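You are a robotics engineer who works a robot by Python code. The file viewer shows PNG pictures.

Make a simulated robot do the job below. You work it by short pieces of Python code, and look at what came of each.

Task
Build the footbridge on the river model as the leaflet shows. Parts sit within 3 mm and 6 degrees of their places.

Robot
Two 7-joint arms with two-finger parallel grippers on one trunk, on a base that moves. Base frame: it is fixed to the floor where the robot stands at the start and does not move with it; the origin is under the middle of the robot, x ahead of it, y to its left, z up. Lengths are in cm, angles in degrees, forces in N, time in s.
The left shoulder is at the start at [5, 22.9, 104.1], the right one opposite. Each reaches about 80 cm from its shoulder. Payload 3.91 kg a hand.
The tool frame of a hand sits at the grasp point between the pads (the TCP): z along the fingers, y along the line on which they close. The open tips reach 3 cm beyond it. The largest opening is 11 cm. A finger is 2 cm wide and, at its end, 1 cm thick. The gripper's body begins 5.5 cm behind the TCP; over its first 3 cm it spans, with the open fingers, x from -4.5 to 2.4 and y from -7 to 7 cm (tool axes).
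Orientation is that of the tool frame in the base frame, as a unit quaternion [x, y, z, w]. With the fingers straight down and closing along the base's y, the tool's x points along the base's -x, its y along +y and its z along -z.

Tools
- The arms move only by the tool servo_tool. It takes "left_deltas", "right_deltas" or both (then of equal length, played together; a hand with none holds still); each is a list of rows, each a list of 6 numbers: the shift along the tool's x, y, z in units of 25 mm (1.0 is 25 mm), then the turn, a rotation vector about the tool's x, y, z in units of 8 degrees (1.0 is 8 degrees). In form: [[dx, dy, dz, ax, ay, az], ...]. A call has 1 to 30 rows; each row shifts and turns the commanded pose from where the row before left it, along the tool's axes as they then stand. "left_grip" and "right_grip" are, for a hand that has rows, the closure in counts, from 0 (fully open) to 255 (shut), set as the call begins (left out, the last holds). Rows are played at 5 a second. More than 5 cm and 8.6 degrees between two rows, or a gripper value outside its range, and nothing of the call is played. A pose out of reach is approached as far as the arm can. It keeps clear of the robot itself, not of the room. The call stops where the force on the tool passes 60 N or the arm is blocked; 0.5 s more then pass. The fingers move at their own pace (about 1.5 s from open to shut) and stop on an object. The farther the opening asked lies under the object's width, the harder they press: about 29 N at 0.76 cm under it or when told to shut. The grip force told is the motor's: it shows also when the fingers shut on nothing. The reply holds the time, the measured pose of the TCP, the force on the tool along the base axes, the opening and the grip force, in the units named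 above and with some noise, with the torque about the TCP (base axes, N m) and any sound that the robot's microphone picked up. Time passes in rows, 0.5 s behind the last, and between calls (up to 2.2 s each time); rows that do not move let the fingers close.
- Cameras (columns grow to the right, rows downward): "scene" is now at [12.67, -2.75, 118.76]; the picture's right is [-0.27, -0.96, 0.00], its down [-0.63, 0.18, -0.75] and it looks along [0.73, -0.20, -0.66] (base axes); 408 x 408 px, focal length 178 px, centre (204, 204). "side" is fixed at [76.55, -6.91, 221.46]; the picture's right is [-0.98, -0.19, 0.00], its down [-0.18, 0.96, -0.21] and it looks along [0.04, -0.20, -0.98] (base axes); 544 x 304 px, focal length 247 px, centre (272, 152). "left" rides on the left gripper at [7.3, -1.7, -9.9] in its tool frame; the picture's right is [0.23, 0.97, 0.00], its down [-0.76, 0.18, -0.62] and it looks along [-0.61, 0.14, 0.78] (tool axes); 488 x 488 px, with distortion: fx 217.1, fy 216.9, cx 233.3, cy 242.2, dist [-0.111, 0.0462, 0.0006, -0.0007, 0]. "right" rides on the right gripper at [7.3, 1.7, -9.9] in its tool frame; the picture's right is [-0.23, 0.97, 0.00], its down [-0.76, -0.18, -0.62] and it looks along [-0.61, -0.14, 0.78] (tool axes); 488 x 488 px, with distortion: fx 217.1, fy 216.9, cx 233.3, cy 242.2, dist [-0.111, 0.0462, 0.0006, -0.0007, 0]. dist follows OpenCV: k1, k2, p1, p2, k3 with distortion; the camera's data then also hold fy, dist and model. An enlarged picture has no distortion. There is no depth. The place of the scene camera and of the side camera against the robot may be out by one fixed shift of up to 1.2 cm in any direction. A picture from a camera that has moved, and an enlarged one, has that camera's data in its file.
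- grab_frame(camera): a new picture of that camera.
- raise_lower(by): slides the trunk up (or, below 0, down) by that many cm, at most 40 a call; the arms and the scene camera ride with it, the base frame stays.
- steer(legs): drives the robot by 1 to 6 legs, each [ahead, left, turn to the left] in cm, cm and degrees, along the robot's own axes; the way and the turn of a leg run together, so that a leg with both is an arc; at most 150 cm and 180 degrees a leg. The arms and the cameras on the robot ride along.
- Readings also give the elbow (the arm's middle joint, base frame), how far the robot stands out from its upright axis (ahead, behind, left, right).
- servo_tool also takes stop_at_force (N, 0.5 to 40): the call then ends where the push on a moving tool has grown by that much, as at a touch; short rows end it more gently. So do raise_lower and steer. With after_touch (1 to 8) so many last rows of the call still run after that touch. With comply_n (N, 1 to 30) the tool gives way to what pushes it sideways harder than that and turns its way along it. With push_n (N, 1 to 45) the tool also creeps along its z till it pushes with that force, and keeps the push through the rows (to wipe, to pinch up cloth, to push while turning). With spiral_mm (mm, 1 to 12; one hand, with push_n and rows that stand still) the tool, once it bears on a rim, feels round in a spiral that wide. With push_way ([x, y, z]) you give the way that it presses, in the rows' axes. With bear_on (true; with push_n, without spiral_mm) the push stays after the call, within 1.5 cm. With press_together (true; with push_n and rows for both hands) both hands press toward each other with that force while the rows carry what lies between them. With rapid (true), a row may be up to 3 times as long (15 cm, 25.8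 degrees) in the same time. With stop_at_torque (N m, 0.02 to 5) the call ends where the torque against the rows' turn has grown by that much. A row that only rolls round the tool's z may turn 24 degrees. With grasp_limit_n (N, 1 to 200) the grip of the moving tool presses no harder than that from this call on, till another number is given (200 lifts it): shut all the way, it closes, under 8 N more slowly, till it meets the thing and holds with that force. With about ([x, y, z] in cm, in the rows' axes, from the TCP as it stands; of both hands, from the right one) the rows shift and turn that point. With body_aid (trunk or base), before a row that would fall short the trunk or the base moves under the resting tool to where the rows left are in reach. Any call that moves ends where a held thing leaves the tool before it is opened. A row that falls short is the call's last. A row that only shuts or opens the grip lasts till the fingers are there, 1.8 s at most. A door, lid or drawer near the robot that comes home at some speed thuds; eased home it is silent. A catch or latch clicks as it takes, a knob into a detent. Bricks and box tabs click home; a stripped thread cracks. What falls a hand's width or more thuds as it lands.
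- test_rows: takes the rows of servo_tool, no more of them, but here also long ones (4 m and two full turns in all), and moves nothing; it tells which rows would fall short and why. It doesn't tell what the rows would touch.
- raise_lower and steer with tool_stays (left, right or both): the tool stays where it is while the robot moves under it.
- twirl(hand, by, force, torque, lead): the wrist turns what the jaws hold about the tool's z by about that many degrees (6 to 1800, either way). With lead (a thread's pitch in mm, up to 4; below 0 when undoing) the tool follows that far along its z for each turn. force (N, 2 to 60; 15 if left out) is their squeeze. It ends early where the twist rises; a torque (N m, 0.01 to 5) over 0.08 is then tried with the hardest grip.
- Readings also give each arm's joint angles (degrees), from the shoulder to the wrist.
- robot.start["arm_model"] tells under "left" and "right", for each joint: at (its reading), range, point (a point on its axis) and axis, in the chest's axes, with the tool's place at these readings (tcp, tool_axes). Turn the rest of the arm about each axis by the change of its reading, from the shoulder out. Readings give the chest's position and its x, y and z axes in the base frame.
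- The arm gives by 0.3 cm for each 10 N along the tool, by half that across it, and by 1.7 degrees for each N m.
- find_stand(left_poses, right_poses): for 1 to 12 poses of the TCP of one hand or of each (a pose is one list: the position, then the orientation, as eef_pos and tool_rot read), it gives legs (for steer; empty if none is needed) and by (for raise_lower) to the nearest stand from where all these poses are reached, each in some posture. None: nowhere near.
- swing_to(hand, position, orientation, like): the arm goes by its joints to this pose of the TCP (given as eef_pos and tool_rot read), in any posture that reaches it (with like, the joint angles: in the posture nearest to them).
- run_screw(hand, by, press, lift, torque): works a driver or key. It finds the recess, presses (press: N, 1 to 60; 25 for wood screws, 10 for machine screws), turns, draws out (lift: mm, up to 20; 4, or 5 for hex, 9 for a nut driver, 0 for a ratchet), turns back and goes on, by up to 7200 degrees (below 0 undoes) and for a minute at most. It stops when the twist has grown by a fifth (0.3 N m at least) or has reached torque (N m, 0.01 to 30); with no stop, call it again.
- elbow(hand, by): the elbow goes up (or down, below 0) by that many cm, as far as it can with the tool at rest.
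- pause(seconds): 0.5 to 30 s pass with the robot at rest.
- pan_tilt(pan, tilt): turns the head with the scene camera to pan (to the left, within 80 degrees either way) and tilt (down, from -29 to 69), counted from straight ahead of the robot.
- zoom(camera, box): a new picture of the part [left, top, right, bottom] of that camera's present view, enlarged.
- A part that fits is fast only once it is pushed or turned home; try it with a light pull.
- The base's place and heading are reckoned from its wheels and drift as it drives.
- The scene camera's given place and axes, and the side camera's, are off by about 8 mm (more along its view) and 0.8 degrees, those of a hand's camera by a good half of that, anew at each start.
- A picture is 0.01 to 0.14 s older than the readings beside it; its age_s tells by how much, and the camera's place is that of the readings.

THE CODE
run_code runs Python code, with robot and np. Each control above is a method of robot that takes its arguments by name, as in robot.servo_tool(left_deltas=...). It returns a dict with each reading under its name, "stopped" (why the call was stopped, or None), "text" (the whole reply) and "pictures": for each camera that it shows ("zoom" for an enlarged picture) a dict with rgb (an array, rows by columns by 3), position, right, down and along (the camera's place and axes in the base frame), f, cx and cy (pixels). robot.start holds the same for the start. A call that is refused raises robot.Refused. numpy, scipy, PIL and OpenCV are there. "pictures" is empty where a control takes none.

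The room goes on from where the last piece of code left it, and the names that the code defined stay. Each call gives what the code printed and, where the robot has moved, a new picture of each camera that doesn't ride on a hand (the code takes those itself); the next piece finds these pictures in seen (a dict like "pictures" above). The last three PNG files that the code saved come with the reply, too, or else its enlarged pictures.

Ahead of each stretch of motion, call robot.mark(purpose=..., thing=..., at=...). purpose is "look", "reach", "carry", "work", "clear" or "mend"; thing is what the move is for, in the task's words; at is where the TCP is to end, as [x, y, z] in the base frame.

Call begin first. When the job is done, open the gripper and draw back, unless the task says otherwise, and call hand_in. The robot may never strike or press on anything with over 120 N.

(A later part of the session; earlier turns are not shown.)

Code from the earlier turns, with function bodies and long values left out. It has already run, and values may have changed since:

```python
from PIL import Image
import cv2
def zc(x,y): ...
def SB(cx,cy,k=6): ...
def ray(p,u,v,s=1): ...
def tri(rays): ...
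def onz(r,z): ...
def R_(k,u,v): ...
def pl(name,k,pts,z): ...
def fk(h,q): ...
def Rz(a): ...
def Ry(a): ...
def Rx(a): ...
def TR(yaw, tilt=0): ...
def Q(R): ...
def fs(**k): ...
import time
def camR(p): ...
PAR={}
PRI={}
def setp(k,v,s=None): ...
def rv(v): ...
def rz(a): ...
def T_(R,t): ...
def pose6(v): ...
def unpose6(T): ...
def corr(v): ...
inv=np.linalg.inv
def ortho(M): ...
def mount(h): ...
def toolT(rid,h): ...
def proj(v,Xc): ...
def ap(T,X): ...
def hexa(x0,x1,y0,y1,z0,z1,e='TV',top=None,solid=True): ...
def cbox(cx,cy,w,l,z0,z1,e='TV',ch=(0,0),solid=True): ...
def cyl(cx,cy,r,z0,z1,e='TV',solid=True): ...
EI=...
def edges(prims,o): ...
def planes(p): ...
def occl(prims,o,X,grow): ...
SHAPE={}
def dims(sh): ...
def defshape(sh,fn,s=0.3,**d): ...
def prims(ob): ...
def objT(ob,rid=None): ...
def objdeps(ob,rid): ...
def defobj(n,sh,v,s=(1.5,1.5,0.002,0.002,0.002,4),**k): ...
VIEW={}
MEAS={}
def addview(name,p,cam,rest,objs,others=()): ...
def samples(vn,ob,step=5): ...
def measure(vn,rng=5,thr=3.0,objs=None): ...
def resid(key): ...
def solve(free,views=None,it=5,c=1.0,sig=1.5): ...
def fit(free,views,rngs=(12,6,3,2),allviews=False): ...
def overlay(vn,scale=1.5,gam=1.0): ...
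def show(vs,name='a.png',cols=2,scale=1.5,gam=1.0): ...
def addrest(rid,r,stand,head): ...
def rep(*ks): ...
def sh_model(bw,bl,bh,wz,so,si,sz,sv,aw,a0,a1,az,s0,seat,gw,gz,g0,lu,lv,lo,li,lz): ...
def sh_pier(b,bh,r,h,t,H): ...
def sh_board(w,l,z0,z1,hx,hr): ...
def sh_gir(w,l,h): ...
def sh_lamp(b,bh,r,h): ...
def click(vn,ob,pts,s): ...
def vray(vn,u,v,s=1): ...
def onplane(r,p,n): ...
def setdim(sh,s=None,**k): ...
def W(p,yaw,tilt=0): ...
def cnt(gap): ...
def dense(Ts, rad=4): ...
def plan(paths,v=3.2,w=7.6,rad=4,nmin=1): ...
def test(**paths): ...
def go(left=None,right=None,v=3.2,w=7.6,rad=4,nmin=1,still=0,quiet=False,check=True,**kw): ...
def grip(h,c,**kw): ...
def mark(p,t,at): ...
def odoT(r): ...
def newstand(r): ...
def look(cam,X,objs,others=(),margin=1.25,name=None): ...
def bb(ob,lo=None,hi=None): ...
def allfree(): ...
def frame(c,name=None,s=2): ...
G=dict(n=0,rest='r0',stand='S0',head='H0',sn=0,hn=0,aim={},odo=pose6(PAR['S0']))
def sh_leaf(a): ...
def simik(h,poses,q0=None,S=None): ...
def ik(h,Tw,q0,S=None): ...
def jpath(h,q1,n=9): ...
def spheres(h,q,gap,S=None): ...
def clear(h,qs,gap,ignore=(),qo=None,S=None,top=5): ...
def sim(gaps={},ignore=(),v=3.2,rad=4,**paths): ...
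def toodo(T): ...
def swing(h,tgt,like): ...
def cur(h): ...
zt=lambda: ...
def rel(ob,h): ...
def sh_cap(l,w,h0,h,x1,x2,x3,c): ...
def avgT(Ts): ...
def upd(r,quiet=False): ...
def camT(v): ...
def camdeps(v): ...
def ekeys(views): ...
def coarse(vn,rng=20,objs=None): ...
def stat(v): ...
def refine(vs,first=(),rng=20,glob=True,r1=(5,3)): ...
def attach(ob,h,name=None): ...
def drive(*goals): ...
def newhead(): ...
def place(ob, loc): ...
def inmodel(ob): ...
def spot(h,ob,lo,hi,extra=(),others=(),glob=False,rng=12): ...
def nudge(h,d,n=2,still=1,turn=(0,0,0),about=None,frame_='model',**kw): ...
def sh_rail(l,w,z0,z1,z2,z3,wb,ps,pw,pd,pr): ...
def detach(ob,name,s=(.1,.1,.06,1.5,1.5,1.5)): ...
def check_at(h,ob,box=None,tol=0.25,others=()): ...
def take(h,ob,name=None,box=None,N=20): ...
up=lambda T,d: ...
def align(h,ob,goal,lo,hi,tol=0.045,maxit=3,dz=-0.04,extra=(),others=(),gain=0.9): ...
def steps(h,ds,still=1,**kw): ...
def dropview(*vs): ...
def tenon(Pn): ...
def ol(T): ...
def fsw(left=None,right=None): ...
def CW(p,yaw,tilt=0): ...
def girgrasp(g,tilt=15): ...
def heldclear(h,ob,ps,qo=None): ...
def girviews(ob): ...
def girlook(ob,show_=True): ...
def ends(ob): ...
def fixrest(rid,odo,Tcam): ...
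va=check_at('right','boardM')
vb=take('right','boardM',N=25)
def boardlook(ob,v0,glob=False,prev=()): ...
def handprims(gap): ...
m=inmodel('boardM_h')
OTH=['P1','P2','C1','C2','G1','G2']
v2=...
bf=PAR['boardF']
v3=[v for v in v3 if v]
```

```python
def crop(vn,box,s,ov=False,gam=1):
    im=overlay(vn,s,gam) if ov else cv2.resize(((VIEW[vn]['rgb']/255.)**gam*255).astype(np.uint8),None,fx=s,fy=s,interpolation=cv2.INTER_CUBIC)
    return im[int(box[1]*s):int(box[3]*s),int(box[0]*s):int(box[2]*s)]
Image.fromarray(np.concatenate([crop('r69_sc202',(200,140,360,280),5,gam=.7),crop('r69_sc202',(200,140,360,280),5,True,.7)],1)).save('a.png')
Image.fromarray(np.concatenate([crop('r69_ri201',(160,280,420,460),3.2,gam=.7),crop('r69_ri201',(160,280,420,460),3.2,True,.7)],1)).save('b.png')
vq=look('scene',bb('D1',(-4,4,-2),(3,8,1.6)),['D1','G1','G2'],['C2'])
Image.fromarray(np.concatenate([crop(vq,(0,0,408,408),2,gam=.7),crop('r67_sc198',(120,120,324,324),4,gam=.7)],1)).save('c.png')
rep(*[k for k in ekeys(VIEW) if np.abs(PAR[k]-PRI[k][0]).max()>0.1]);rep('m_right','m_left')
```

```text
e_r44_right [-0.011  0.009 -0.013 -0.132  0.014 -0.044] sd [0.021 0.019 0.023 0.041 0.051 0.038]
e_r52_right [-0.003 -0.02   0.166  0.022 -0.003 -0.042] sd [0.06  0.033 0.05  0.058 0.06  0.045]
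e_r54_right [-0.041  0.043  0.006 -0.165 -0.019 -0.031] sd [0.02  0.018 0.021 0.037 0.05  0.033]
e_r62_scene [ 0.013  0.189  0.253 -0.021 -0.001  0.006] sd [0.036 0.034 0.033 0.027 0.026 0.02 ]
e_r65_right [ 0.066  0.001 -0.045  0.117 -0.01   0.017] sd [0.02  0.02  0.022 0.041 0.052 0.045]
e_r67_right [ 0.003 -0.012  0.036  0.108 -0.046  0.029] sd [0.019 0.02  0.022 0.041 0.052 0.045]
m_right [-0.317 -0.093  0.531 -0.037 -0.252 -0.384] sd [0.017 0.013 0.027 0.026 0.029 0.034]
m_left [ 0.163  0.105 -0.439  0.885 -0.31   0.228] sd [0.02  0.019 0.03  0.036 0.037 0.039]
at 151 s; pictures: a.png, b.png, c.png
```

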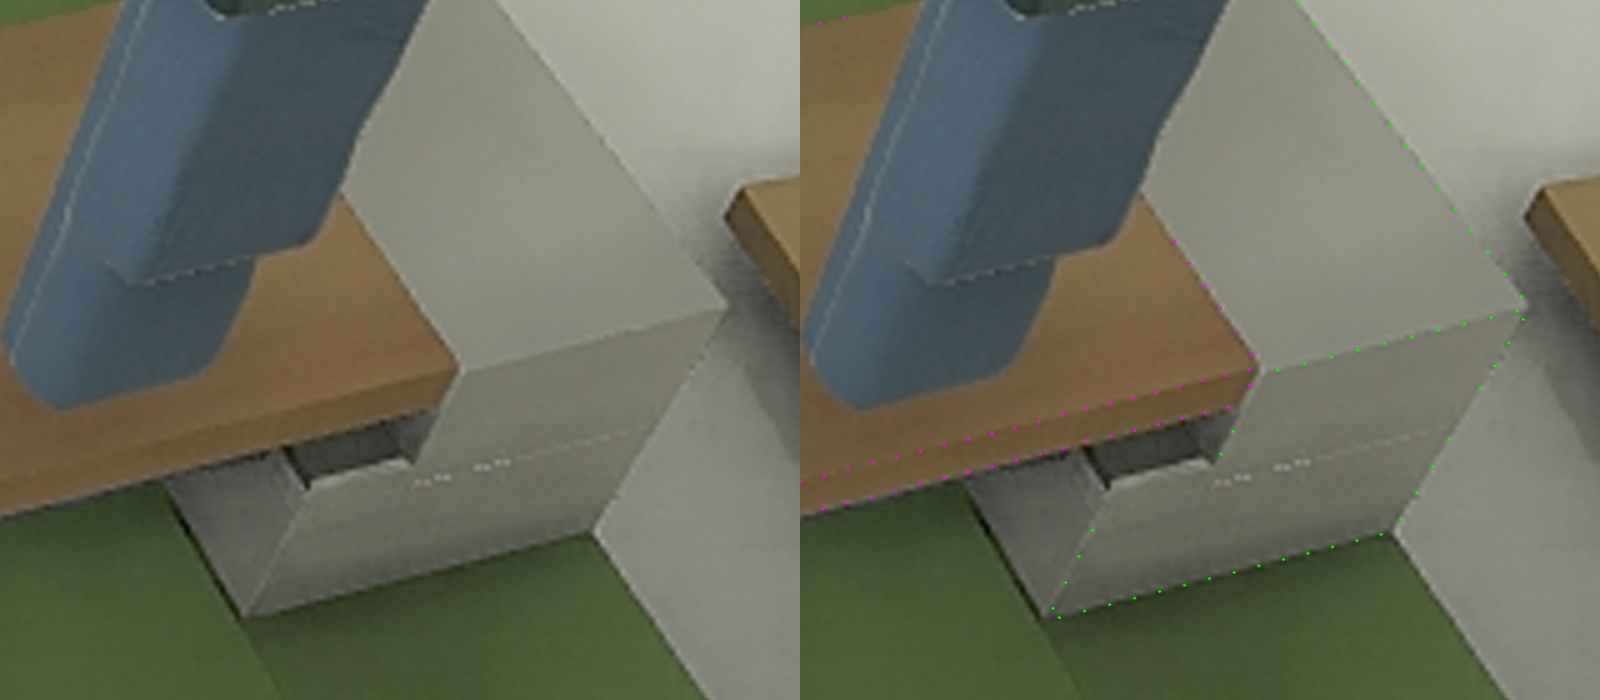

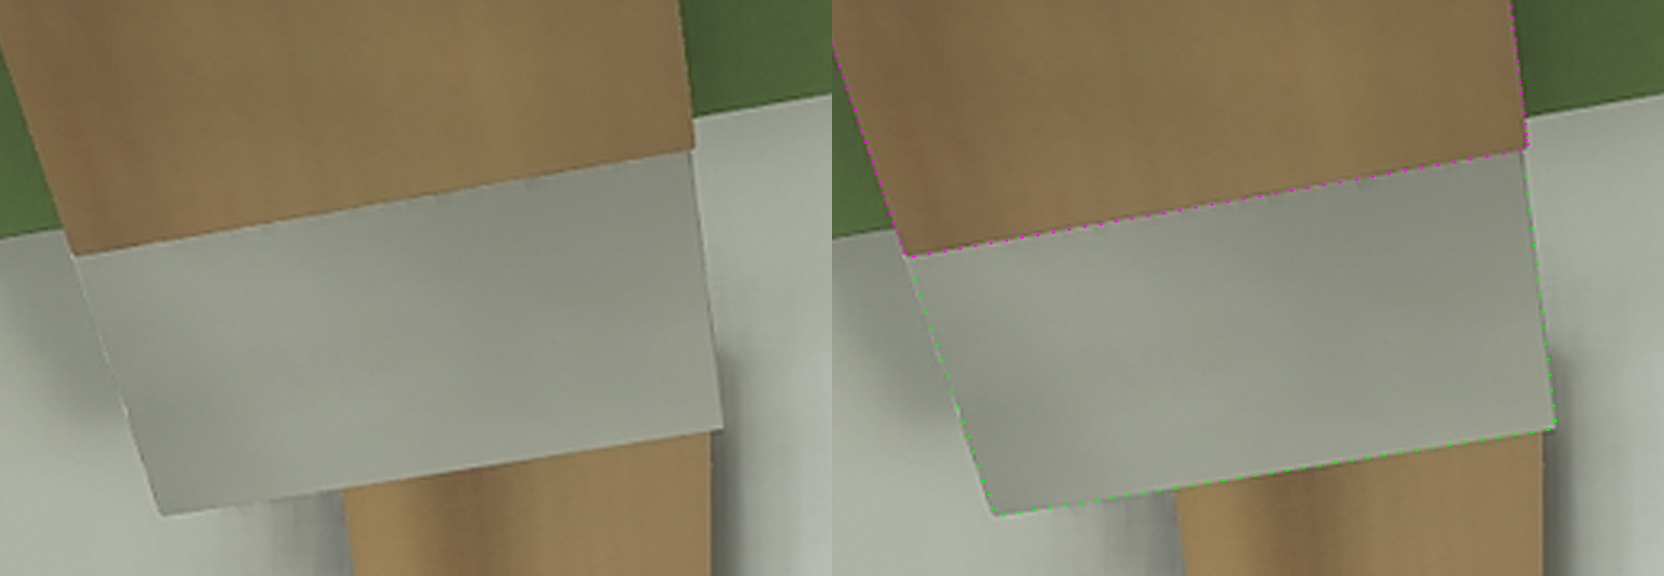

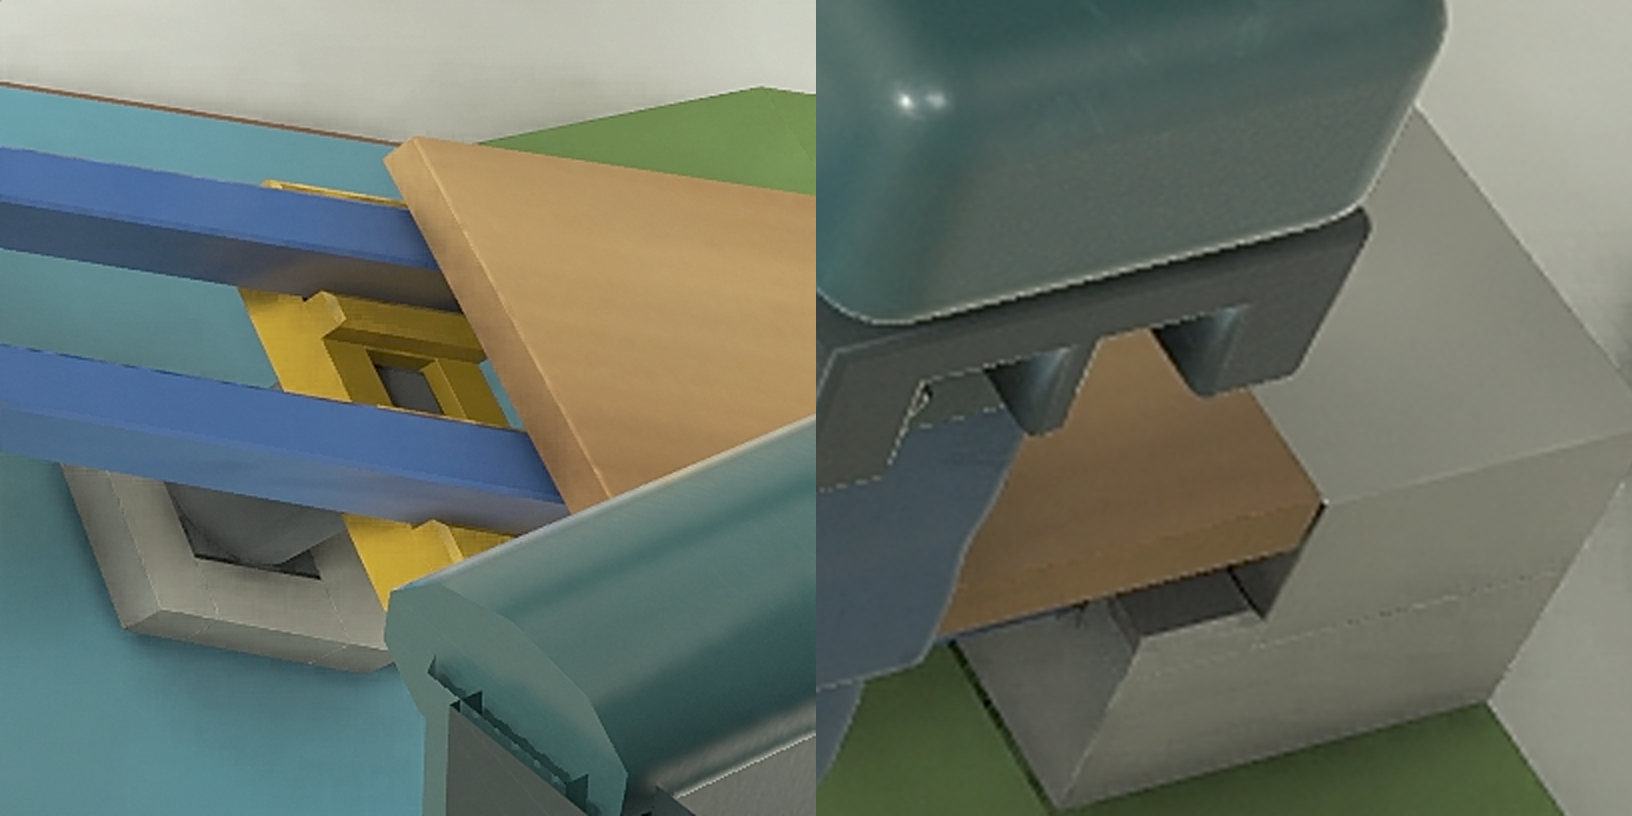

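```python
_edges0=edges
_SG=np.array([[-1,-1,-1],[1,-1,-1],[1,1,-1],[-1,1,-1],[-1,-1,1],[1,-1,1],[1,1,1],[-1,1,1]],float);_BC={}
def _bevinfo(e):
    if e not in _BC:
        I=np.concatenate([np.array(EI[c]) for c in e]);m=(_SG[I[:,0]]+_SG[I[:,1]])/2;N=np.zeros((len(I),2,3))
        for k in range(len(I)):
            for j,a in enumerate(np.nonzero(m[k])[0]):N[k,j,a]=m[k,a]
        _BC[e]=(I,N)
    return _BC[e]
def edges(prims,o):
    E=[_edges0([p for p in prims if 'b' not in p],o)]
    for p in prims:
        if 'b' not in p or not p['e']:continue
        I,N=_bevinfo(p['e']);X=p['V'][I].copy();d=o-X.mean(1);a=(N*d[:,None]).sum(2);b=abs(p['b'])
        sil=(a[:,0]>0)!=(a[:,1]>0)
        # outward normal of the silhouette plane has weights |a2| on n1, |a1| on n2; inset along the normal with the smaller weight
        sh=np.where((np.abs(a[:,1])<np.abs(a[:,0]))[:,None],N[:,0],N[:,1])*b
        sh=np.where(sil[:,None],sh,N.sum(1)*b/2);X-=sh[:,None]
        drop=~sil&((np.linalg.norm(a,axis=1)<40)|(a[:,0]<0));X[drop,1]=X[drop,0]+(X[drop,1]-X[drop,0])*(1e-6 if G.get('sampling') else 1);E.append(X)
    return np.concatenate(E)
_planes0=planes
def planes(p):
    N,D=_planes0(p)
    if 'b' in p:
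        I,NN=_bevinfo('TVB');n=NN.sum(1)/np.sqrt(2);N=np.r_[N,n];D=np.r_[D,(n*p['V'][I[:,0]]).sum(1)-abs(p['b'])/np.sqrt(2)]
    return N,D
_samples0=samples
def samples(vn,ob,step=5):
    G['sampling']=True
    try:return _samples0(vn,ob,step)
    finally:G['sampling']=False
def bev(p,b):p['b']=b;return p
def redef(sh,fn,**new):
    d={n:(v,s) for n,v,s in zip(SHAPE[sh]['names'],PAR['d_'+sh],PRI['d_'+sh][1])};d.update(new);defshape(sh,fn,**d)
redef('gir',lambda w,l,h,b:[bev(cbox(0,0,w,l,0,h,'TVB'),b)],w=(1.0,.1),h=(1.8,.1),b=(0.06,.03))
redef('board',lambda w,l,z0,z1,hx,hr,b:[bev(cbox(0,0,w,l,z0,z1,'TVB'),b),cyl(hx,0,hr,z0,z1,'T',False),cyl(-hx,0,hr,z0,z1,'T',False)],b=(0.03,.02))
def sh_model(bw,bl,bh,wz,so,si,sz,sv,aw,a0,a1,az,s0,seat,gw,gz,g0,lu,lv,lo,li,lz,b1,b2):
    L=[bev(cbox(0,0,bw,bl,0,bh,'TVB'),b1)]
    for s in(-1,1):
        L+=[cbox(0,s*sv,so,so,wz,sz,'TV'),cbox(0,s*sv,si,si,wz,sz,'T',solid=False)]
        L+=[bev(cbox(0,s*(a0+a1)/2,aw,a1-a0,seat+0.6,az,'TV'),b2),cbox(0,s*(s0+a1)/2,aw,a1-s0,gz,seat,'Vy'),cbox(0,s*(s0+a1)/2,aw,a1-s0,seat,seat+.6,'')]
        y=sorted([s*g0,s*a1]);y2=sorted([s*(s0+.1),s*a1])
        L+=[hexa(-gw/2,gw/2,y[0],y[1],wz,gz,'Y',(-gw/2,gw/2,y2[0],y2[1]))]
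    L+=[cbox(lu,lv,lo,lo,gz,lz,'TVB'),cbox(lu,lv,li,li,gz,lz,'T',solid=False)]
    return L
redef('model',sh_model,b1=(0.05,.04),b2=(0.02,.02))
dropview(vq,'r70_sc206','r70_sc207');v3=v3[:3]
MEAS_keep={k:m for k,m in MEAS.items() if 'X' in m and k[1].startswith('fing')};MEAS.clear();MEAS.update(MEAS_keep)
PAR['D1'][1:3]=[-13.39,9.73];PRI['D1'][0][2]=9.72
t0=time.time();old=[v for v in VIEW if VIEW[v]['objs'] and v not in v3]
for g in(4,3,2):
    for v in old:measure(v,g)
    print(solve(allfree(),it=3,c=max(.6,g/3)),time.time()-t0)
rep('d_model','d_gir','d_board','d_pier','d_cap','d_rail','m_right','m_left','zt','D1','G1','G2','C1','C2','girL_h','girR_h','boardM_h')
for v in v2:print(stat(v))
```

```text
(46115, 0.209) 8.900274753570557
(45825, 0.188) 17.833585500717163
(45404, 0.167) 26.20075535774231
d_model bw=16.658(0.012) bl=47.726(0.031) bh=1.759(0.013) wz=1.647(0.300) so=3.998(0.003) si=2.080(0.004) sz=2.929(0.009) sv=6.994(0.005) aw=5.954(0.008) a0=20.045(0.012) a1=23.744(0.014) az=11.214(0.012) s0=18.597(0.012) seat=8.549(0.300) gw=16.532(0.012) gz=6.006(0.011) g0=15.000(0.300) lu=-5.976(0.006) lv=21.172(0.012) lo=2.597(0.005) li=1.451(0.007) lz=7.221(0.013) b1=0.006(0.014) b2=-0.012(0.008)
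d_gir w=1.007(0.003) l=39.986(0.032) h=1.702(0.010) b=0.034(0.007)
d_board w=5.996(0.007) l=13.227(0.013) z0=0.740(0.017) z1=1.589(0.014) hx=2.292(0.003) hr=0.350(0.002) b=0.014(0.009)
d_pier b=2.020(0.003) bh=1.297(0.006) r=1.003(0.001) h=5.519(0.009) t=1.014(0.002) H=6.649(0.009)
d_cap l=5.999(0.005) w=2.388(0.003) h0=1.374(0.004) h=1.884(0.004) x1=0.595(0.001) x2=1.155(0.003) x3=2.247(0.003) c=-0.002(0.002)
d_rail l=39.243(0.054) w=0.586(0.004) z0=0.974(0.048) z1=1.322(0.047) z2=3.175(0.047) z3=4.135(0.048) wb=0.587(0.004) ps=2.773(0.002) pw=0.319(0.004) pd=13.325(0.023) pr=0.282(0.013)
m_right [-0.321 -0.074  0.544 -0.003 -0.249 -0.371] sd [0.017 0.013 0.027 0.027 0.029 0.034]
m_left [ 0.173  0.11  -0.438  0.906 -0.326  0.229] sd [0.021 0.019 0.03  0.036 0.038 0.039]
zt [80.018] sd [0.058]
D1 [  0.007 -13.325   9.818   0.067  -0.094   0.211] sd [0.01  0.023 0.022 0.131 0.224 0.057]
G1 [ 1.702  0.005  8.587 -0.024 -0.277 -0.026] sd [0.028 0.041 0.051 0.181 0.232 0.105]
G2 [-1.643 -0.067  8.617 -0.136 -0.262 -0.118] sd [0.029 0.047 0.063 0.211 0.247 0.101]
C1 [   0.016    7.042    7.219   -0.03     0.01  -179.881] sd [0.008 0.009 0.015 0.235 0.193 0.088]
C2 [ 0.031 -6.908  7.247 -0.126 -0.034 -0.038] sd [0.009 0.011 0.017 0.314 0.236 0.111]
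girL_h [  0.452  -0.005  -3.459  15.435   0.02  -90.032] sd [0.022 0.011 0.03  0.068 0.048 0.046]
girR_h [ -0.048  -0.     -3.311   0.153  -0.008 -90.063] sd [0.022 0.011 0.029 0.085 0.048 0.049]
boardM_h [ 0.09   0.007 -3.395  0.018 -0.421 89.762] sd [0.016 0.011 0.028 0.064 0.12  0.038]
r69_ri200: D1 246/246 0.10, model 212/238 0.40
r69_ri201: D1 246/246 0.08, model 74/108 0.84
r69_sc202: D1 170/189 0.14, model 147/186 0.32
at 151 s; pictures: none, as the robot has not moved
```

```python
def peredge(vn,ob):
    m=MEAS[(vn,ob)];r=resid((vn,ob));v=VIEW[vn];T=inv(camT(v))@objT(ob,v['rest']);E=edges(prims(ob),inv(T)[:3,3])
    for i in np.unique(m['I']):
        k=m['I']==i
        if k.sum()>=4:
            n=m['n'][k].mean(0);z=ap(T,E[i].mean(0))[2];d=-np.median(r[k])*z/v['f']
            print('  ',vn,np.round(E[i,0],1),np.round(E[i,1],1),k.sum(),'px %.2f'%np.median(r[k]),'obs-model',np.round(T[:3,:3].T@np.r_[n,0]*d,3))
for v in('r69_ri201','r69_ri200','r69_sc202','r62_le180','r44_sc98','r44_sc97'):peredge(v,'model')
show(['r69_ri201','r69_ri200'],'a.png',2,2,.7)
```

```text
r69_ri201 [ -8.3 -18.7   6. ] [ -8.3 -23.7   6. ] 10 px -0.65 obs-model [-0.024 -0.003  0.006]
   r69_ri201 [  8.3 -23.9   1.8] [ 8.3 23.9  1.8] 10 px 1.23 obs-model [-0.027  0.006  0.   ]
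   r69_ri201 [-8.3 23.9  1.8] [ -8.3 -23.9   1.8] 20 px 0.51 obs-model [ 0.013  0.001 -0.003]
   r69_ri201 [ -3.  -23.7  11.2] [  3.  -23.7  11.2] 33 px -0.97 obs-model [-0.001 -0.026  0.02 ]
   r69_ri201 [  3.  -23.7  11.2] [  3.  -20.   11.2] 16 px -0.48 obs-model [ 0.015 -0.002 -0.001]
   r69_ri201 [ -3.  -20.   11.2] [ -3.  -23.7  11.2] 10 px -1.54 obs-model [-0.049 -0.002  0.01 ]
   r69_ri200 [ -8.3 -18.7   6. ] [ -8.3 -23.7   6. ] 6 px -0.36 obs-model [-0.021 -0.003  0.006]
   r69_ri200 [  8.3 -23.9   1.8] [ 8.3 23.9  1.8] 89 px 0.75 obs-model [-0.026  0.005  0.   ]
   r69_ri200 [-8.3 23.9  1.8] [ -8.3 -23.9   1.8] 119 px 0.25 obs-model [ 0.01   0.001 -0.002]
   r69_ri200 [  3.  -23.7  11.2] [  3.  -20.   11.2] 8 px -0.45 obs-model [ 0.022 -0.003 -0.002]
   r69_sc202 [ 2.  -5.   2.9] [-2.  -5.   2.9] 7 px -0.54 obs-model [ 0.001  0.036 -0.009]
   r69_sc202 [-2.  -5.   2.9] [-2.  -9.   2.9] 11 px 0.05 obs-model [0.002 0.    0.002]
   r69_sc202 [ -3.  -23.7   6. ] [ -3.  -23.7   8.5] 4 px 0.13 obs-model [0.005 0.007 0.003]
   r69_sc202 [ -3.  -18.6   6. ] [ -3.  -23.7   6. ] 14 px 0.31 obs-model [0.014 0.002 0.015]
   r69_sc202 [  8.3 -23.7   6. ] [  8.3 -18.7   6. ] 9 px -0.07 obs-model [0.003 0.    0.004]
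   r69_sc202 [ -8.3 -18.7   6. ] [ -8.3 -23.7   6. ] 15 px -0.19 obs-model [-0.008 -0.001 -0.008]
   r69_sc202 [  8.3 -23.9   1.8] [ 8.3 23.9  1.8] 10 px -0.50 obs-model [0.026 0.002 0.028]
   r69_sc202 [-8.3 23.9  1.8] [ -8.3 -23.9   1.8] 42 px 0.53 obs-model [0.021 0.004 0.023]
   r69_sc202 [-8.3 23.9  0. ] [ -8.3 -23.9   0. ] 18 px -1.85 obs-model [-0.075 -0.013 -0.081]
   r69_sc202 [ -3.  -23.7  11.2] [  3.  -23.7  11.2] 13 px -0.40 obs-model [ 0.005 -0.023  0.012]
   r69_sc202 [ -3.  -20.   11.2] [ -3.  -23.7  11.2] 10 px 0.05 obs-model [0.002 0.    0.002]
   r62_le180 [-3.  18.6  6. ] [-3.  18.6  8.5] 4 px 0.05 obs-model [0.    0.001 0.001]
   r62_le180 [-3.  23.7  6. ] [-3.  23.7  8.5] 4 px -0.21 obs-model [ 0.004 -0.007 -0.002]
   r62_le180 [-3.  23.7  6. ] [-3.  18.6  6. ] 29 px 0.42 obs-model [ 0.014 -0.002  0.008]
   r62_le180 [ 8.3 18.7  6. ] [ 8.3 23.7  6. ] 12 px 0.41 obs-model [-0.017 -0.001 -0.01 ]
   r62_le180 [-8.3 23.7  6. ] [-8.3 18.7  6. ] 17 px 0.00 obs-model [ 0. -0.  0.]
   r62_le180 [-7.3 19.9  7.2] [-4.7 19.9  7.2] 15 px -0.13 obs-model [ 0.001 -0.004 -0.002]
   r62_le180 [-4.7 19.9  7.2] [-4.7 22.5  7.2] 15 px -0.05 obs-model [ 0.002 -0.     0.001]
   r62_le180 [-4.7 22.5  7.2] [-7.3 22.5  7.2] 13 px -0.20 obs-model [-0.001  0.007  0.003]
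   r62_le180 [-7.3 22.5  7.2] [-7.3 19.9  7.2] 16 px -0.10 obs-model [-0.003  0.001 -0.001]
   r62_le180 [-7.3 22.5  6. ] [-7.3 19.9  6. ] 15 px 0.15 obs-model [ 0.005 -0.001  0.002]
   r62_le180 [-6.7 20.4  7.2] [-5.3 20.4  7.2] 8 px 0.21 obs-model [-0.002  0.007  0.003]
   r62_le180 [-5.3 20.4  7.2] [-5.3 21.9  7.2] 9 px -0.05 obs-model [ 0.002 -0.     0.001]
   r62_le180 [-5.3 21.9  7.2] [-6.7 21.9  7.2] 8 px 0.08 obs-model [ 0.001 -0.003 -0.001]
   r62_le180 [-6.7 21.9  7.2] [-6.7 20.4  7.2] 9 px 0.16 obs-model [ 0.005 -0.001  0.002]
   r62_le180 [  8.3 -23.9   1.8] [ 8.3 23.9  1.8] 65 px -0.14 obs-model [0.005 0.    0.003]
   r62_le180 [-8.3 23.9  0. ] [ -8.3 -23.9   0. ] 32 px -1.05 obs-model [-0.026  0.005 -0.012]
   r62_le180 [-3.  20.  11.2] [ 3.  20.  11.2] 31 px -0.24 obs-model [ 0.002 -0.007 -0.003]
   r62_le180 [ 3.  20.  11.2] [ 3.  23.7 11.2] 8 px -0.45 obs-model [0.015 0.001 0.009]
   r62_le180 [ 3.  23.7 11.2] [-3.  23.7 11.2] 5 px -0.50 obs-model [-0.003  0.016  0.007]
   r62_le180 [-3.  20.   9.1] [-3.  20.  11.2] 4 px 0.09 obs-model [-0.     0.003  0.001]
   r62_le180 [-3.  23.7  9.1] [-3.  23.7 11.2] 4 px -0.17 obs-model [ 0.003 -0.005 -0.001]
   r44_sc98 [ -3.  -23.7   6. ] [ -3.  -23.7   8.5] 7 px -0.35 obs-model [-0.008 -0.011 -0.006]
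   r44_sc98 [  3.  -18.6   6. ] [  3.  -18.6   8.5] 7 px 0.32 obs-model [0.007 0.012 0.004]
   r44_sc98 [ -3.  -18.6   6. ] [ -3.  -18.6   8.5] 7 px -0.45 obs-model [-0.009 -0.015 -0.006]
   r44_sc98 [ -3.  -18.6   6. ] [ -3.  -23.7   6. ] 22 px 0.25 obs-model [0.007 0.001 0.008]
   r44_sc98 [  8.3 -23.7   6. ] [  8.3 -18.7   6. ] 18 px 0.26 obs-model [-0.009 -0.001 -0.01 ]
   r44_sc98 [ -3.  -23.7  11.2] [  3.  -23.7  11.2] 26 px -0.60 obs-model [ 0.005 -0.022  0.011]
   r44_sc98 [  3.  -23.7  11.2] [  3.  -20.   11.2] 9 px -0.57 obs-model [0.017 0.001 0.019]
   r44_sc98 [  3.  -20.1  11.2] [ -3.  -20.1  11.2] 22 px -0.15 obs-model [-0.001  0.005 -0.003]
   r44_sc98 [ -3.  -20.   11.2] [ -3.  -23.7  11.2] 16 px -0.36 obs-model [-0.01  -0.001 -0.01 ]
   r44_sc98 [ -3.  -23.7   9.1] [ -3.  -23.7  11.2] 4 px -0.33 obs-model [-0.007 -0.01  -0.005]
   r44_sc97 [-3.  18.6  6. ] [-3.  18.6  8.5] 6 px 0.28 obs-model [-0.003  0.01  -0.006]
   r44_sc97 [ 3.  18.6  6. ] [ 3.  18.6  8.5] 6 px -0.66 obs-model [ 0.004 -0.027  0.013]
   r44_sc97 [-3.  23.7  6. ] [-3.  23.7  8.5] 6 px -0.10 obs-model [ 0.001 -0.003  0.002]
   r44_sc97 [-3.  23.7  6. ] [-3.  18.6  6. ] 27 px 0.42 obs-model [0.012 0.001 0.013]
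   r44_sc97 [ 8.3 18.7  6. ] [ 8.3 23.7  6. ] 21 px 0.20 obs-model [-0.007 -0.    -0.008]
   r44_sc97 [-7.3 19.9  7.2] [-4.7 19.9  7.2] 10 px 0.02 obs-model [0.    0.001 0.   ]
   r44_sc97 [-4.7 19.9  7.2] [-4.7 22.5  7.2] 14 px 0.41 obs-model [-0.011 -0.001 -0.012]
   r44_sc97 [-4.7 22.5  7.2] [-7.3 22.5  7.2] 7 px 0.15 obs-model [-0.002 -0.005 -0.001]
   r44_sc97 [-7.3 19.9  6. ] [-4.7 19.9  6. ] 8 px 0.15 obs-model [0.002 0.006 0.001]
   r44_sc97 [-6.7 20.4  7.2] [-5.3 20.4  7.2] 6 px -0.40 obs-model [-0.005 -0.014 -0.002]
   r44_sc97 [-5.3 20.4  7.2] [-5.3 21.9  7.2] 8 px 0.04 obs-model [-0.001 -0.    -0.001]
   r44_sc97 [-5.3 21.9  7.2] [-6.7 21.9  7.2] 4 px -0.26 obs-model [0.003 0.009 0.001]
   r44_sc97 [-3.  20.1 11.2] [ 3.  20.1 11.2] 22 px 0.06 obs-model [0.001 0.002 0.   ]
   r44_sc97 [ 3.  20.  11.2] [ 3.  23.7 11.2] 13 px -0.59 obs-model [0.017 0.001 0.019]
   r44_sc97 [ 3.  23.7 11.2] [-3.  23.7 11.2] 27 px -0.24 obs-model [0.004 0.009 0.002]
   r44_sc97 [-3.  23.7 11.2] [-3.  20.  11.2] 21 px -0.47 obs-model [-0.012 -0.001 -0.013]
   r44_sc97 [-3.  23.7  9.1] [-3.  23.7 11.2] 6 px 0.15 obs-model [-0.002  0.004 -0.003]
at 151 s; pictures: a.png
```

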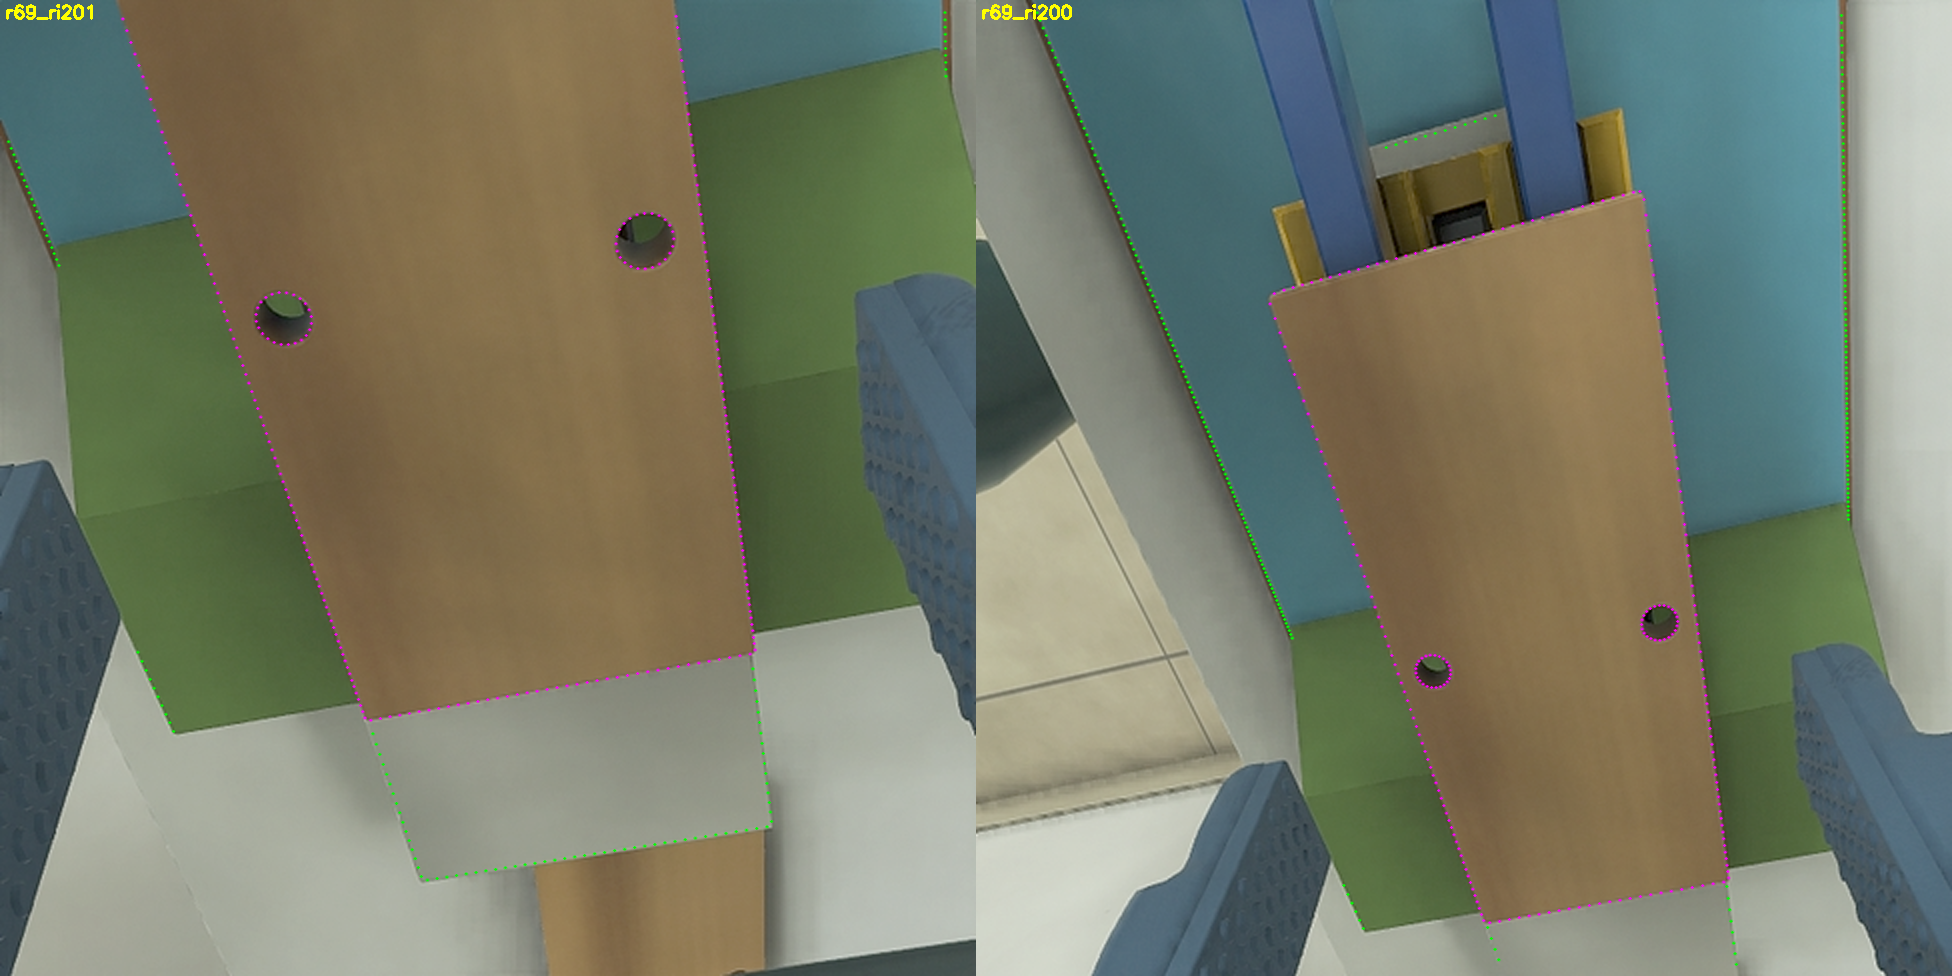

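```python
EI['s']=[(0,1)];EI['S']=[(2,3)]
def sh_model(bw,bl,bh,wz,so,si,sz,sv,aw,a0,a1,az,s0,seat,gw,gz,g0,lu,lv,lo,li,lz,b1,b2,gc,g1):
    L=[cbox(0,0,bw,bl,0,1.55,'')]
    for s in(-1,1):
        L+=[cbox(0,s*sv,so,so,wz,sz,'TVB'),cbox(0,s*sv,si,si,wz,sz,'T',solid=False)]
        L+=[cbox(0,s*(a0+a1)/2,aw,a1-a0,seat+0.6,az,'TV'),cbox(0,s*(s0+a1)/2,aw,a1-s0,gz,seat,'V'),cbox(0,s*(s0+a1)/2,aw,a1-s0,seat,seat+.6,'')]
        y=sorted([s*g0,s*g1]);y2=sorted([s*gc,s*g1])
        L+=[hexa(-gw/2,gw/2,y[0],y[1],wz,gz,'TV'+('s' if s>0 else 'S'),(-gw/2,gw/2,y2[0],y2[1]))]
    L+=[cbox(lu,lv,lo,lo,gz,lz,'TVB'),cbox(lu,lv,li,li,gz,lz,'T',solid=False)]
    return L
Mi=inv(objT('model'))
print([ap(Mi,onz(vray('r69_ri201',*u,2),zt()+z)) for u,z in[((120,232),1.7),((820,76),1.7),((180,499),6),((790,379),6),((270,717),6)]])
g0=-ap(Mi,onz(vray('r69_ri201',120,232,2),zt()+1.7))[1];gc=-ap(Mi,onz(vray('r69_ri201',180,499,2),zt()+6))[1]
redef('model',sh_model,g0=(g0,.3),gc=(gc,.3),g1=(23.8,.3),wz=(1.7,.2),aw=(6,.1),a0=(20.08,.2),a1=(23.8,.2))
MEAS.clear();MEAS.update(MEAS_keep)
for g in(4,3,2,2):
    for v in old:measure(v,g)
    print(solve(allfree(),it=3,c=max(.6,g/3)))
rep('d_model','d_gir','d_board','d_pier','d_cap','d_rail','m_right','m_left','zt','model','D1','G1','G2','C1','C2','boardM_h')
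for v in v2:print(stat(v))
v3=refine(v3,[G['stand'],G['head']],rng=14);rep(G['stand']);show(v3,'a.png',3,1.2)
```

```text
[array([ -6.9706, -14.9824,   1.7   ]), array([  6.1608, -14.9861,   1.7   ]), array([ -6.3182, -18.4653,   6.    ]), array([  4.6018, -18.4626,   6.    ]), array([ -6.2436, -23.6989,   6.    ])]
(46458, 0.162)
(46289, 0.152)
(45952, 0.138)
(46000, 0.136)
d_model bw=16.658(0.300) bl=47.726(0.300) bh=1.759(0.300) wz=1.581(0.014) so=4.000(0.003) si=2.080(0.004) sz=2.848(0.013) sv=7.000(0.004) aw=5.990(0.007) a0=20.070(0.011) a1=23.784(0.013) az=11.163(0.014) s0=18.623(0.012) seat=8.549(0.300) gw=16.557(0.011) gz=5.936(0.014) g0=15.042(0.008) lu=-5.987(0.005) lv=21.204(0.012) lo=2.604(0.005) li=1.455(0.007) lz=7.154(0.016) b1=0.006(0.040) b2=-0.012(0.020) gc=18.507(0.010) g1=23.771(0.013)
d_gir w=1.004(0.003) l=40.024(0.031) h=1.683(0.010) b=0.023(0.007)
d_board w=6.007(0.007) l=13.245(0.013) z0=0.646(0.018) z1=1.523(0.015) hx=2.296(0.003) hr=0.350(0.002) b=0.013(0.009)
d_pier b=2.018(0.003) bh=1.289(0.006) r=1.002(0.001) h=5.503(0.009) t=1.013(0.002) H=6.632(0.009)
d_cap l=5.991(0.005) w=2.386(0.003) h0=1.371(0.004) h=1.881(0.004) x1=0.594(0.001) x2=1.153(0.003) x3=2.245(0.003) c=-0.002(0.002)
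d_rail l=39.250(0.053) w=0.586(0.004) z0=0.968(0.048) z1=1.316(0.047) z2=3.171(0.047) z3=4.131(0.048) wb=0.587(0.004) ps=2.775(0.002) pw=0.320(0.004) pd=13.336(0.023) pr=0.281(0.013)
m_right [-0.339 -0.07   0.564  0.    -0.222 -0.345] sd [0.017 0.013 0.027 0.027 0.028 0.034]
m_left [ 0.169  0.126 -0.429  0.924 -0.315  0.251] sd [0.02  0.019 0.03  0.033 0.034 0.038]
zt [79.991] sd [0.06]
model [ 70.767 -58.718   0.      0.      0.     -1.01 ] sd [0.065 0.059 0.002 0.002 0.002 0.063]
D1 [  0.022 -13.413   9.741   0.083  -0.066   0.156] sd [0.01  0.014 0.02  0.127 0.224 0.058]
G1 [ 1.695 -0.017  8.565 -0.018 -0.192 -0.026] sd [0.028 0.048 0.051 0.171 0.235 0.101]
G2 [-1.655 -0.067  8.597 -0.135 -0.225 -0.116] sd [0.029 0.047 0.063 0.211 0.246 0.101]
C1 [  -0.002    7.042    7.179   -0.045    0.036 -179.872] sd [0.008 0.008 0.017 0.235 0.191 0.088]
C2 [ 0.03  -6.929  7.161 -0.286 -0.085 -0.009] sd [0.011 0.011 0.02  0.311 0.256 0.114]
boardM_h [ 0.113  0.004 -3.373  0.012 -0.533 89.746] sd [0.016 0.011 0.029 0.063 0.12  0.038]
r69_ri200: D1 245/246 0.06, model 115/123 0.12
r69_ri201: D1 246/246 0.08, model 192/211 0.13
r69_sc202: D1 169/188 0.10, model 200/211 0.13
   r70_ri203: model 300/370 0.34
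   r70_sc204: model 119/140 0.09, D1 52/66 0.29
   r70_sc205: railN 429/462 0.12, railF 358/388 0.13
S6 [ 40.138 -36.672 113.866   0.019   0.017  24.311] sd [0.089 0.102 0.082 0.047 0.047 0.109]
at 151 s; pictures: a.png
```

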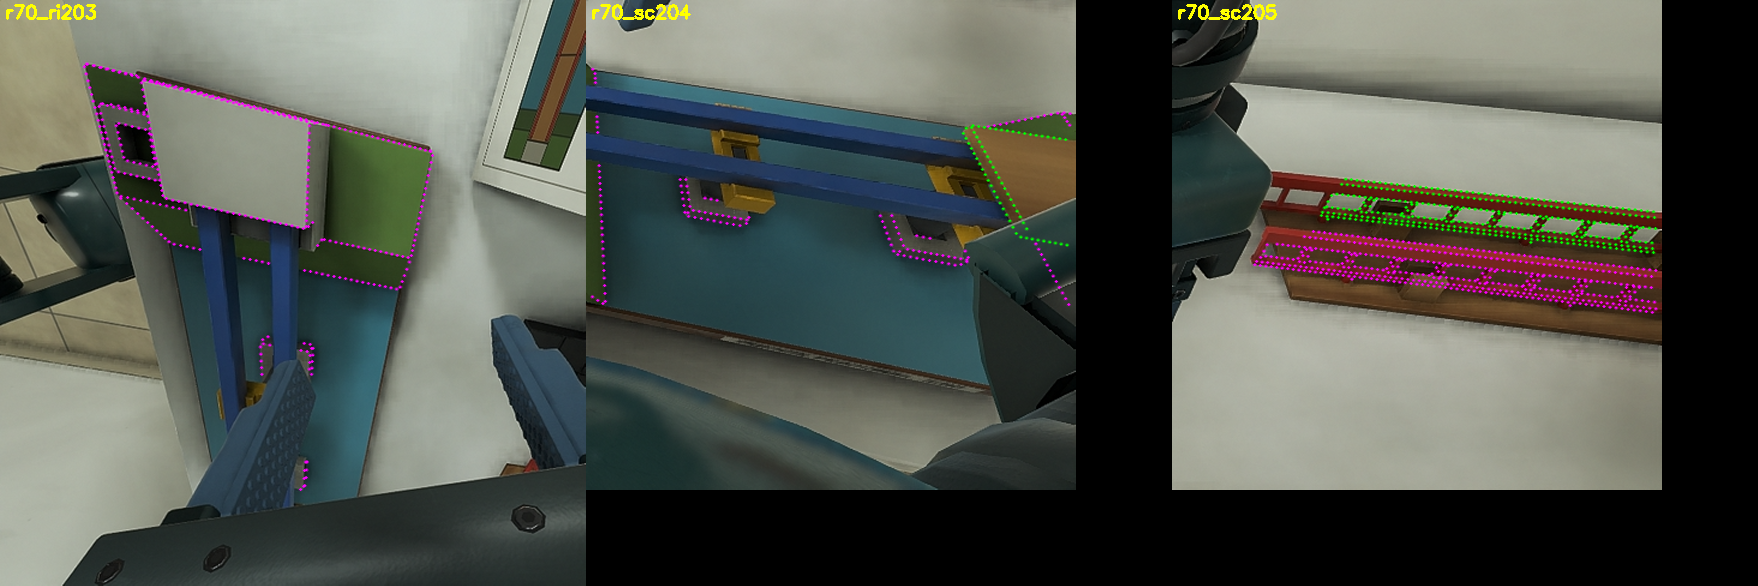

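```python
PAR['leaf'][1]=PRI['leaf'][0][1]=0.1
def tiltgrasp(xy,z,yaw,tilt,d=2.3):
    T=W([xy[0],xy[1],z],yaw,tilt);T[:2,3]-=T[:2,2]*d;return T
bf=PAR['boardF'];Tb=tiltgrasp(bf,zt()+3.45,bf[5]-90,-12);print(Tb,np.round(ap(Tb,[[1,0,3],[-1,0,3]]),2))
pR=[W([88,-50,97],-80,-5),W([104,-50,94],-92,-12),W([109.5,-45,90.5],-92,-12),up(Tb,3)]
sim(right=pR+[Tb],rad=4);print('leaflet corner',onz(vray('r70_ri203',475,181,1.2),zt()+0.2))
```

```text
[[  0.0377   0.9993   0.008  110.171 ]
 [  0.9774  -0.0385   0.2078 -38.2967]
 [  0.2079   0.      -0.9781  83.452 ]
 [  0.       0.       0.       1.    ]] [[110.23 -36.7   80.73]
 [110.16 -38.65  80.31]]
right 5 [ 88.6 -49.5  96.9] q [ 95.  75. -92. 118. -85.  88. -33.] elb [ 75. -78. 115.] err 0.000
right 11 [105.9 -48.3  92.8] q [ 89.  56. -93.  72. -80.  78. -49.] elb [ 82. -70. 113.] err 0.000
right 17 [110.2 -38.3  83.5] q [ 79.  31. -93.  40. -79.  70. -56.] elb [ 85. -57. 109.] err 0.001
  clear right [('boardF', (0.2, 'finger', 17)), ('table', (0.4, 'finger', 17)), ('leaf', (3.6, 'fore', 15)), ('model', (4.6, 'finger', 1)), ('wallB', (5.1, 'body', 17))]
17 every row is in reach
leaflet corner [ 83.1007 -36.1809  80.202 ]
at 151 s; pictures: scene, side
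```

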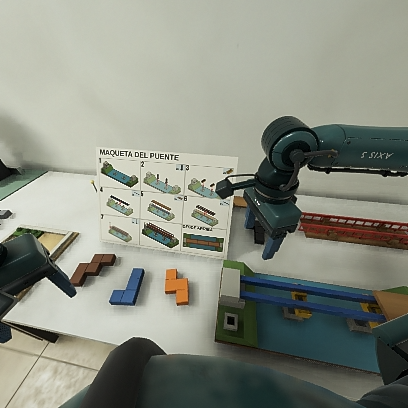

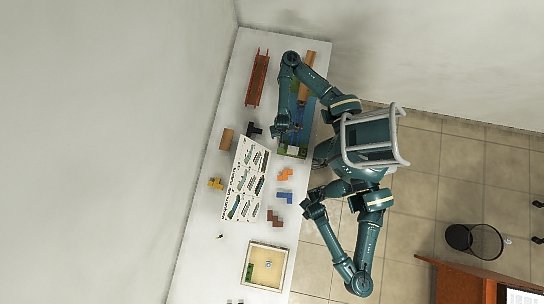

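```python
r=go(right=pR,rad=4,still=1,right_grip=cnt(7.8))
v2=refine([look('right',bb('boardF'),['boardF'],['leaf'],margin=1.05)],['boardF'],rng=20)
print(rel('boardF','right'));rep('boardF',*ekeys(v2));show(v2,'a.png',1,1.4);frame('right','b.png',1.6)
```

```text
r71 t 154.3 stopped None chest [40.81, -36.26, 113.83] {'stops so far': 1}
  left [58.97 -6.97 99.59  0.08  0.11 53.86] F [-1.0, -0.3, -0.9] gap 7.59 0.0 elb [ 40.  17. 121.] q [ 114.   58. -104.  139.  -76.   85.  -72.]
  right [110.2  -38.21  86.52   0.11  12.   -91.94] F [0.3, -0.2, 0.6] gap 7.84 0.1 elb [ 86. -57. 110.] q [ 82.  32. -91.  44. -81.  74. -54.]
  miss right [0.03 0.09 0.06] [-0.01 -0.11  0.26]
   r71_ri209: boardF 291/291 0.09
[  0.998  -0.143  -6.562 -11.998   0.072  89.712]
boardF [110.18  -37.816   0.      0.      0.     -2.218] sd [0.068 0.087 0.002 0.002 0.002 0.122]
e_r71_right [ 0.008  0.041 -0.039 -0.003 -0.001 -0.001] sd [0.05  0.045 0.047 0.059 0.057 0.059]
at 154 s; pictures: scene, side, a.png, b.png
```

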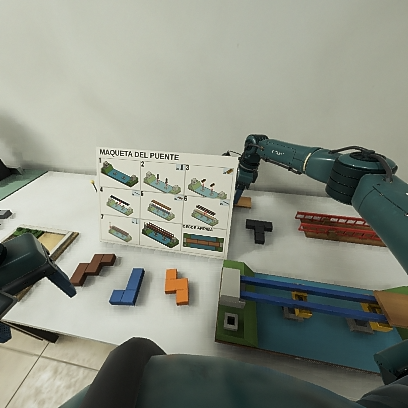

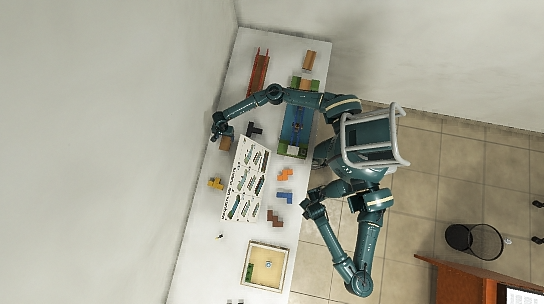

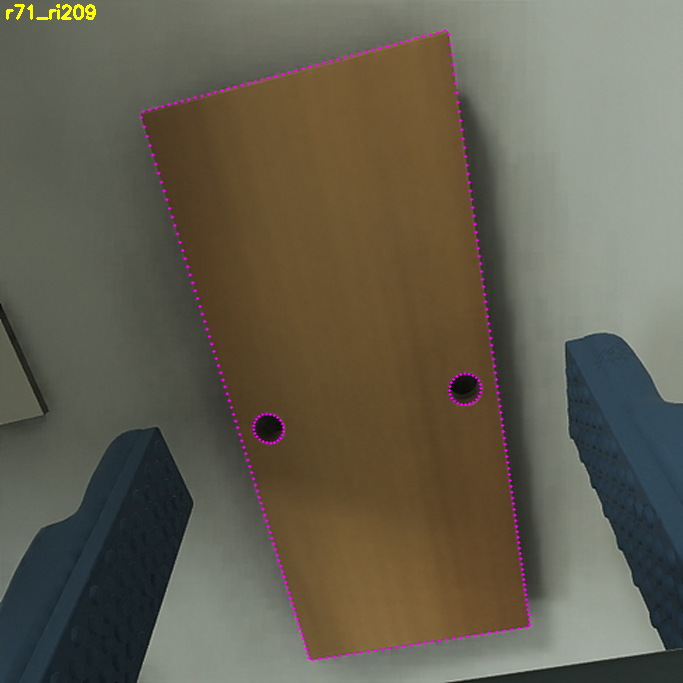

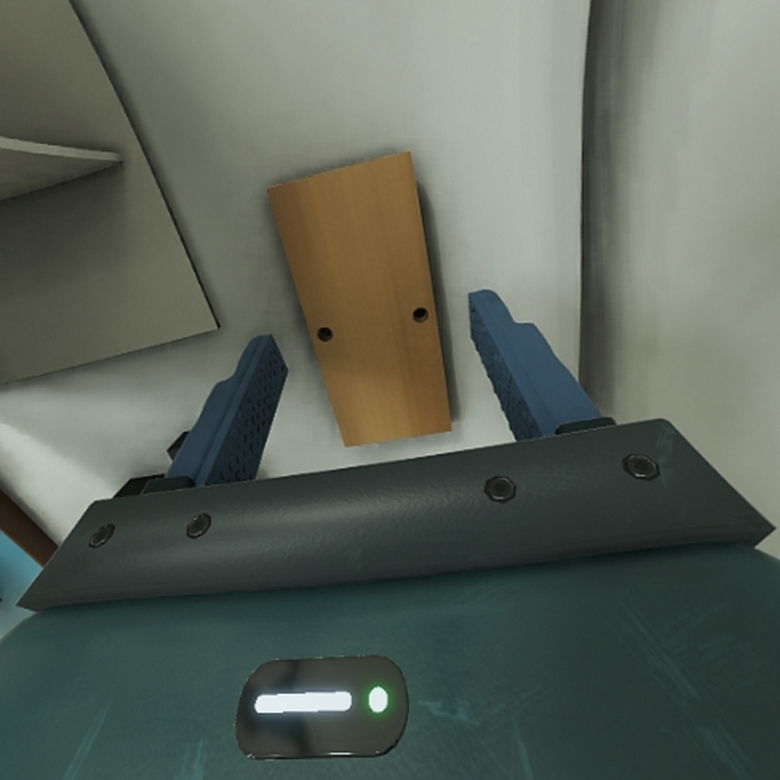

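```python
bf=PAR['boardF'];Tb=tiltgrasp(bf,zt()+3.42,bf[5]-90,-12);r=go(right=[Tb],v=1.6,quiet=True)
va=check_at('right','boardF');vb=take('right','boardF',N=25)
pR=[up(cur('right'),3),W([109,-49,91],-92,-12),W([94,-53,96],-90,-12),CW([32,-22,98],-111,-12)]
sim(right=pR,rad=4);heldclear('right','boardF_h',plan(dict(right=pR),rad=4)[1]['right']);show(va+vb,'a.png',2,1.2)
```

```text
r72 t 156.0 stopped None chest [40.81, -36.26, 113.83] {'stops so far': 1}
  miss right [-0.12 -0.08 -0.09] [ 0.01 -0.14 -0.14]
   r72_ri210: boardF 216/216 0.08
rel [  0.185   0.088  -3.418 -12.014   0.172  90.153]
boardF_h [  0.1851   0.0882  -3.4179 -12.0142   0.1719  90.1529]
r73 t 157.2 stopped None chest [40.81, -36.26, 113.83] {'left_mean force': [-0.08, -0.02, -0.12], 'right_mean force': [-0.01, -0.02, 0.13], 'stops so far': 1}
  left [59.02 -6.96 99.64  0.06  0.1  53.87] F [-0.3, -0.1, 1.1] gap 7.59 0.0 elb [ 39.  17. 121.] q [ 114.   58. -104.  139.  -76.   85.  -72.]
  right [110.04 -38.37  83.33   0.11  12.04 -92.34] F [0.0, -0.3, -0.5] gap 5.98 22.7 elb [ 85. -56. 108.] q [ 78.  32. -91.  42. -81.  71. -55.]
   r73_ri211: boardF_h 186/187 0.08
boardF_h [  0.169  -0.009  -3.415 -11.984   0.025  89.906] sd [0.007 0.01  0.021 0.325 0.489 0.095]
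right 5 [108.6 -47.7  90.5] q [ 85.  50. -91.  61. -81.  77. -55.] elb [ 83. -67. 112.] err 0.000
right 11 [ 92.1 -51.7  96.2] q [ 91.  79. -89. 111. -83.  81. -34.] elb [ 74. -80. 114.] err 0.000
right 17 [ 78.4 -43.5  98. ] q [ 94.  73. -88. 138. -84.  81.  -4.] elb [ 76. -77. 115.] err 0.000
  clear right [('table', (0.3, 'finger', 0)), ('leaf', (3.7, 'fore', 1)), ('model', (3.8, 'finger', 17)), ('G1', (4.7, 'finger', 17)), ('wallB', (5.2, 'body', 0))]
17 every row is in reach
  held boardF_h [('leaf', (3.9, 14)), ('model', (4.0, 16)), ('railF', (4.4, 6)), ('G1', (5.0, 17)), ('railN', (5.4, 7))]
at 157 s; pictures: scene, side, a.png
```

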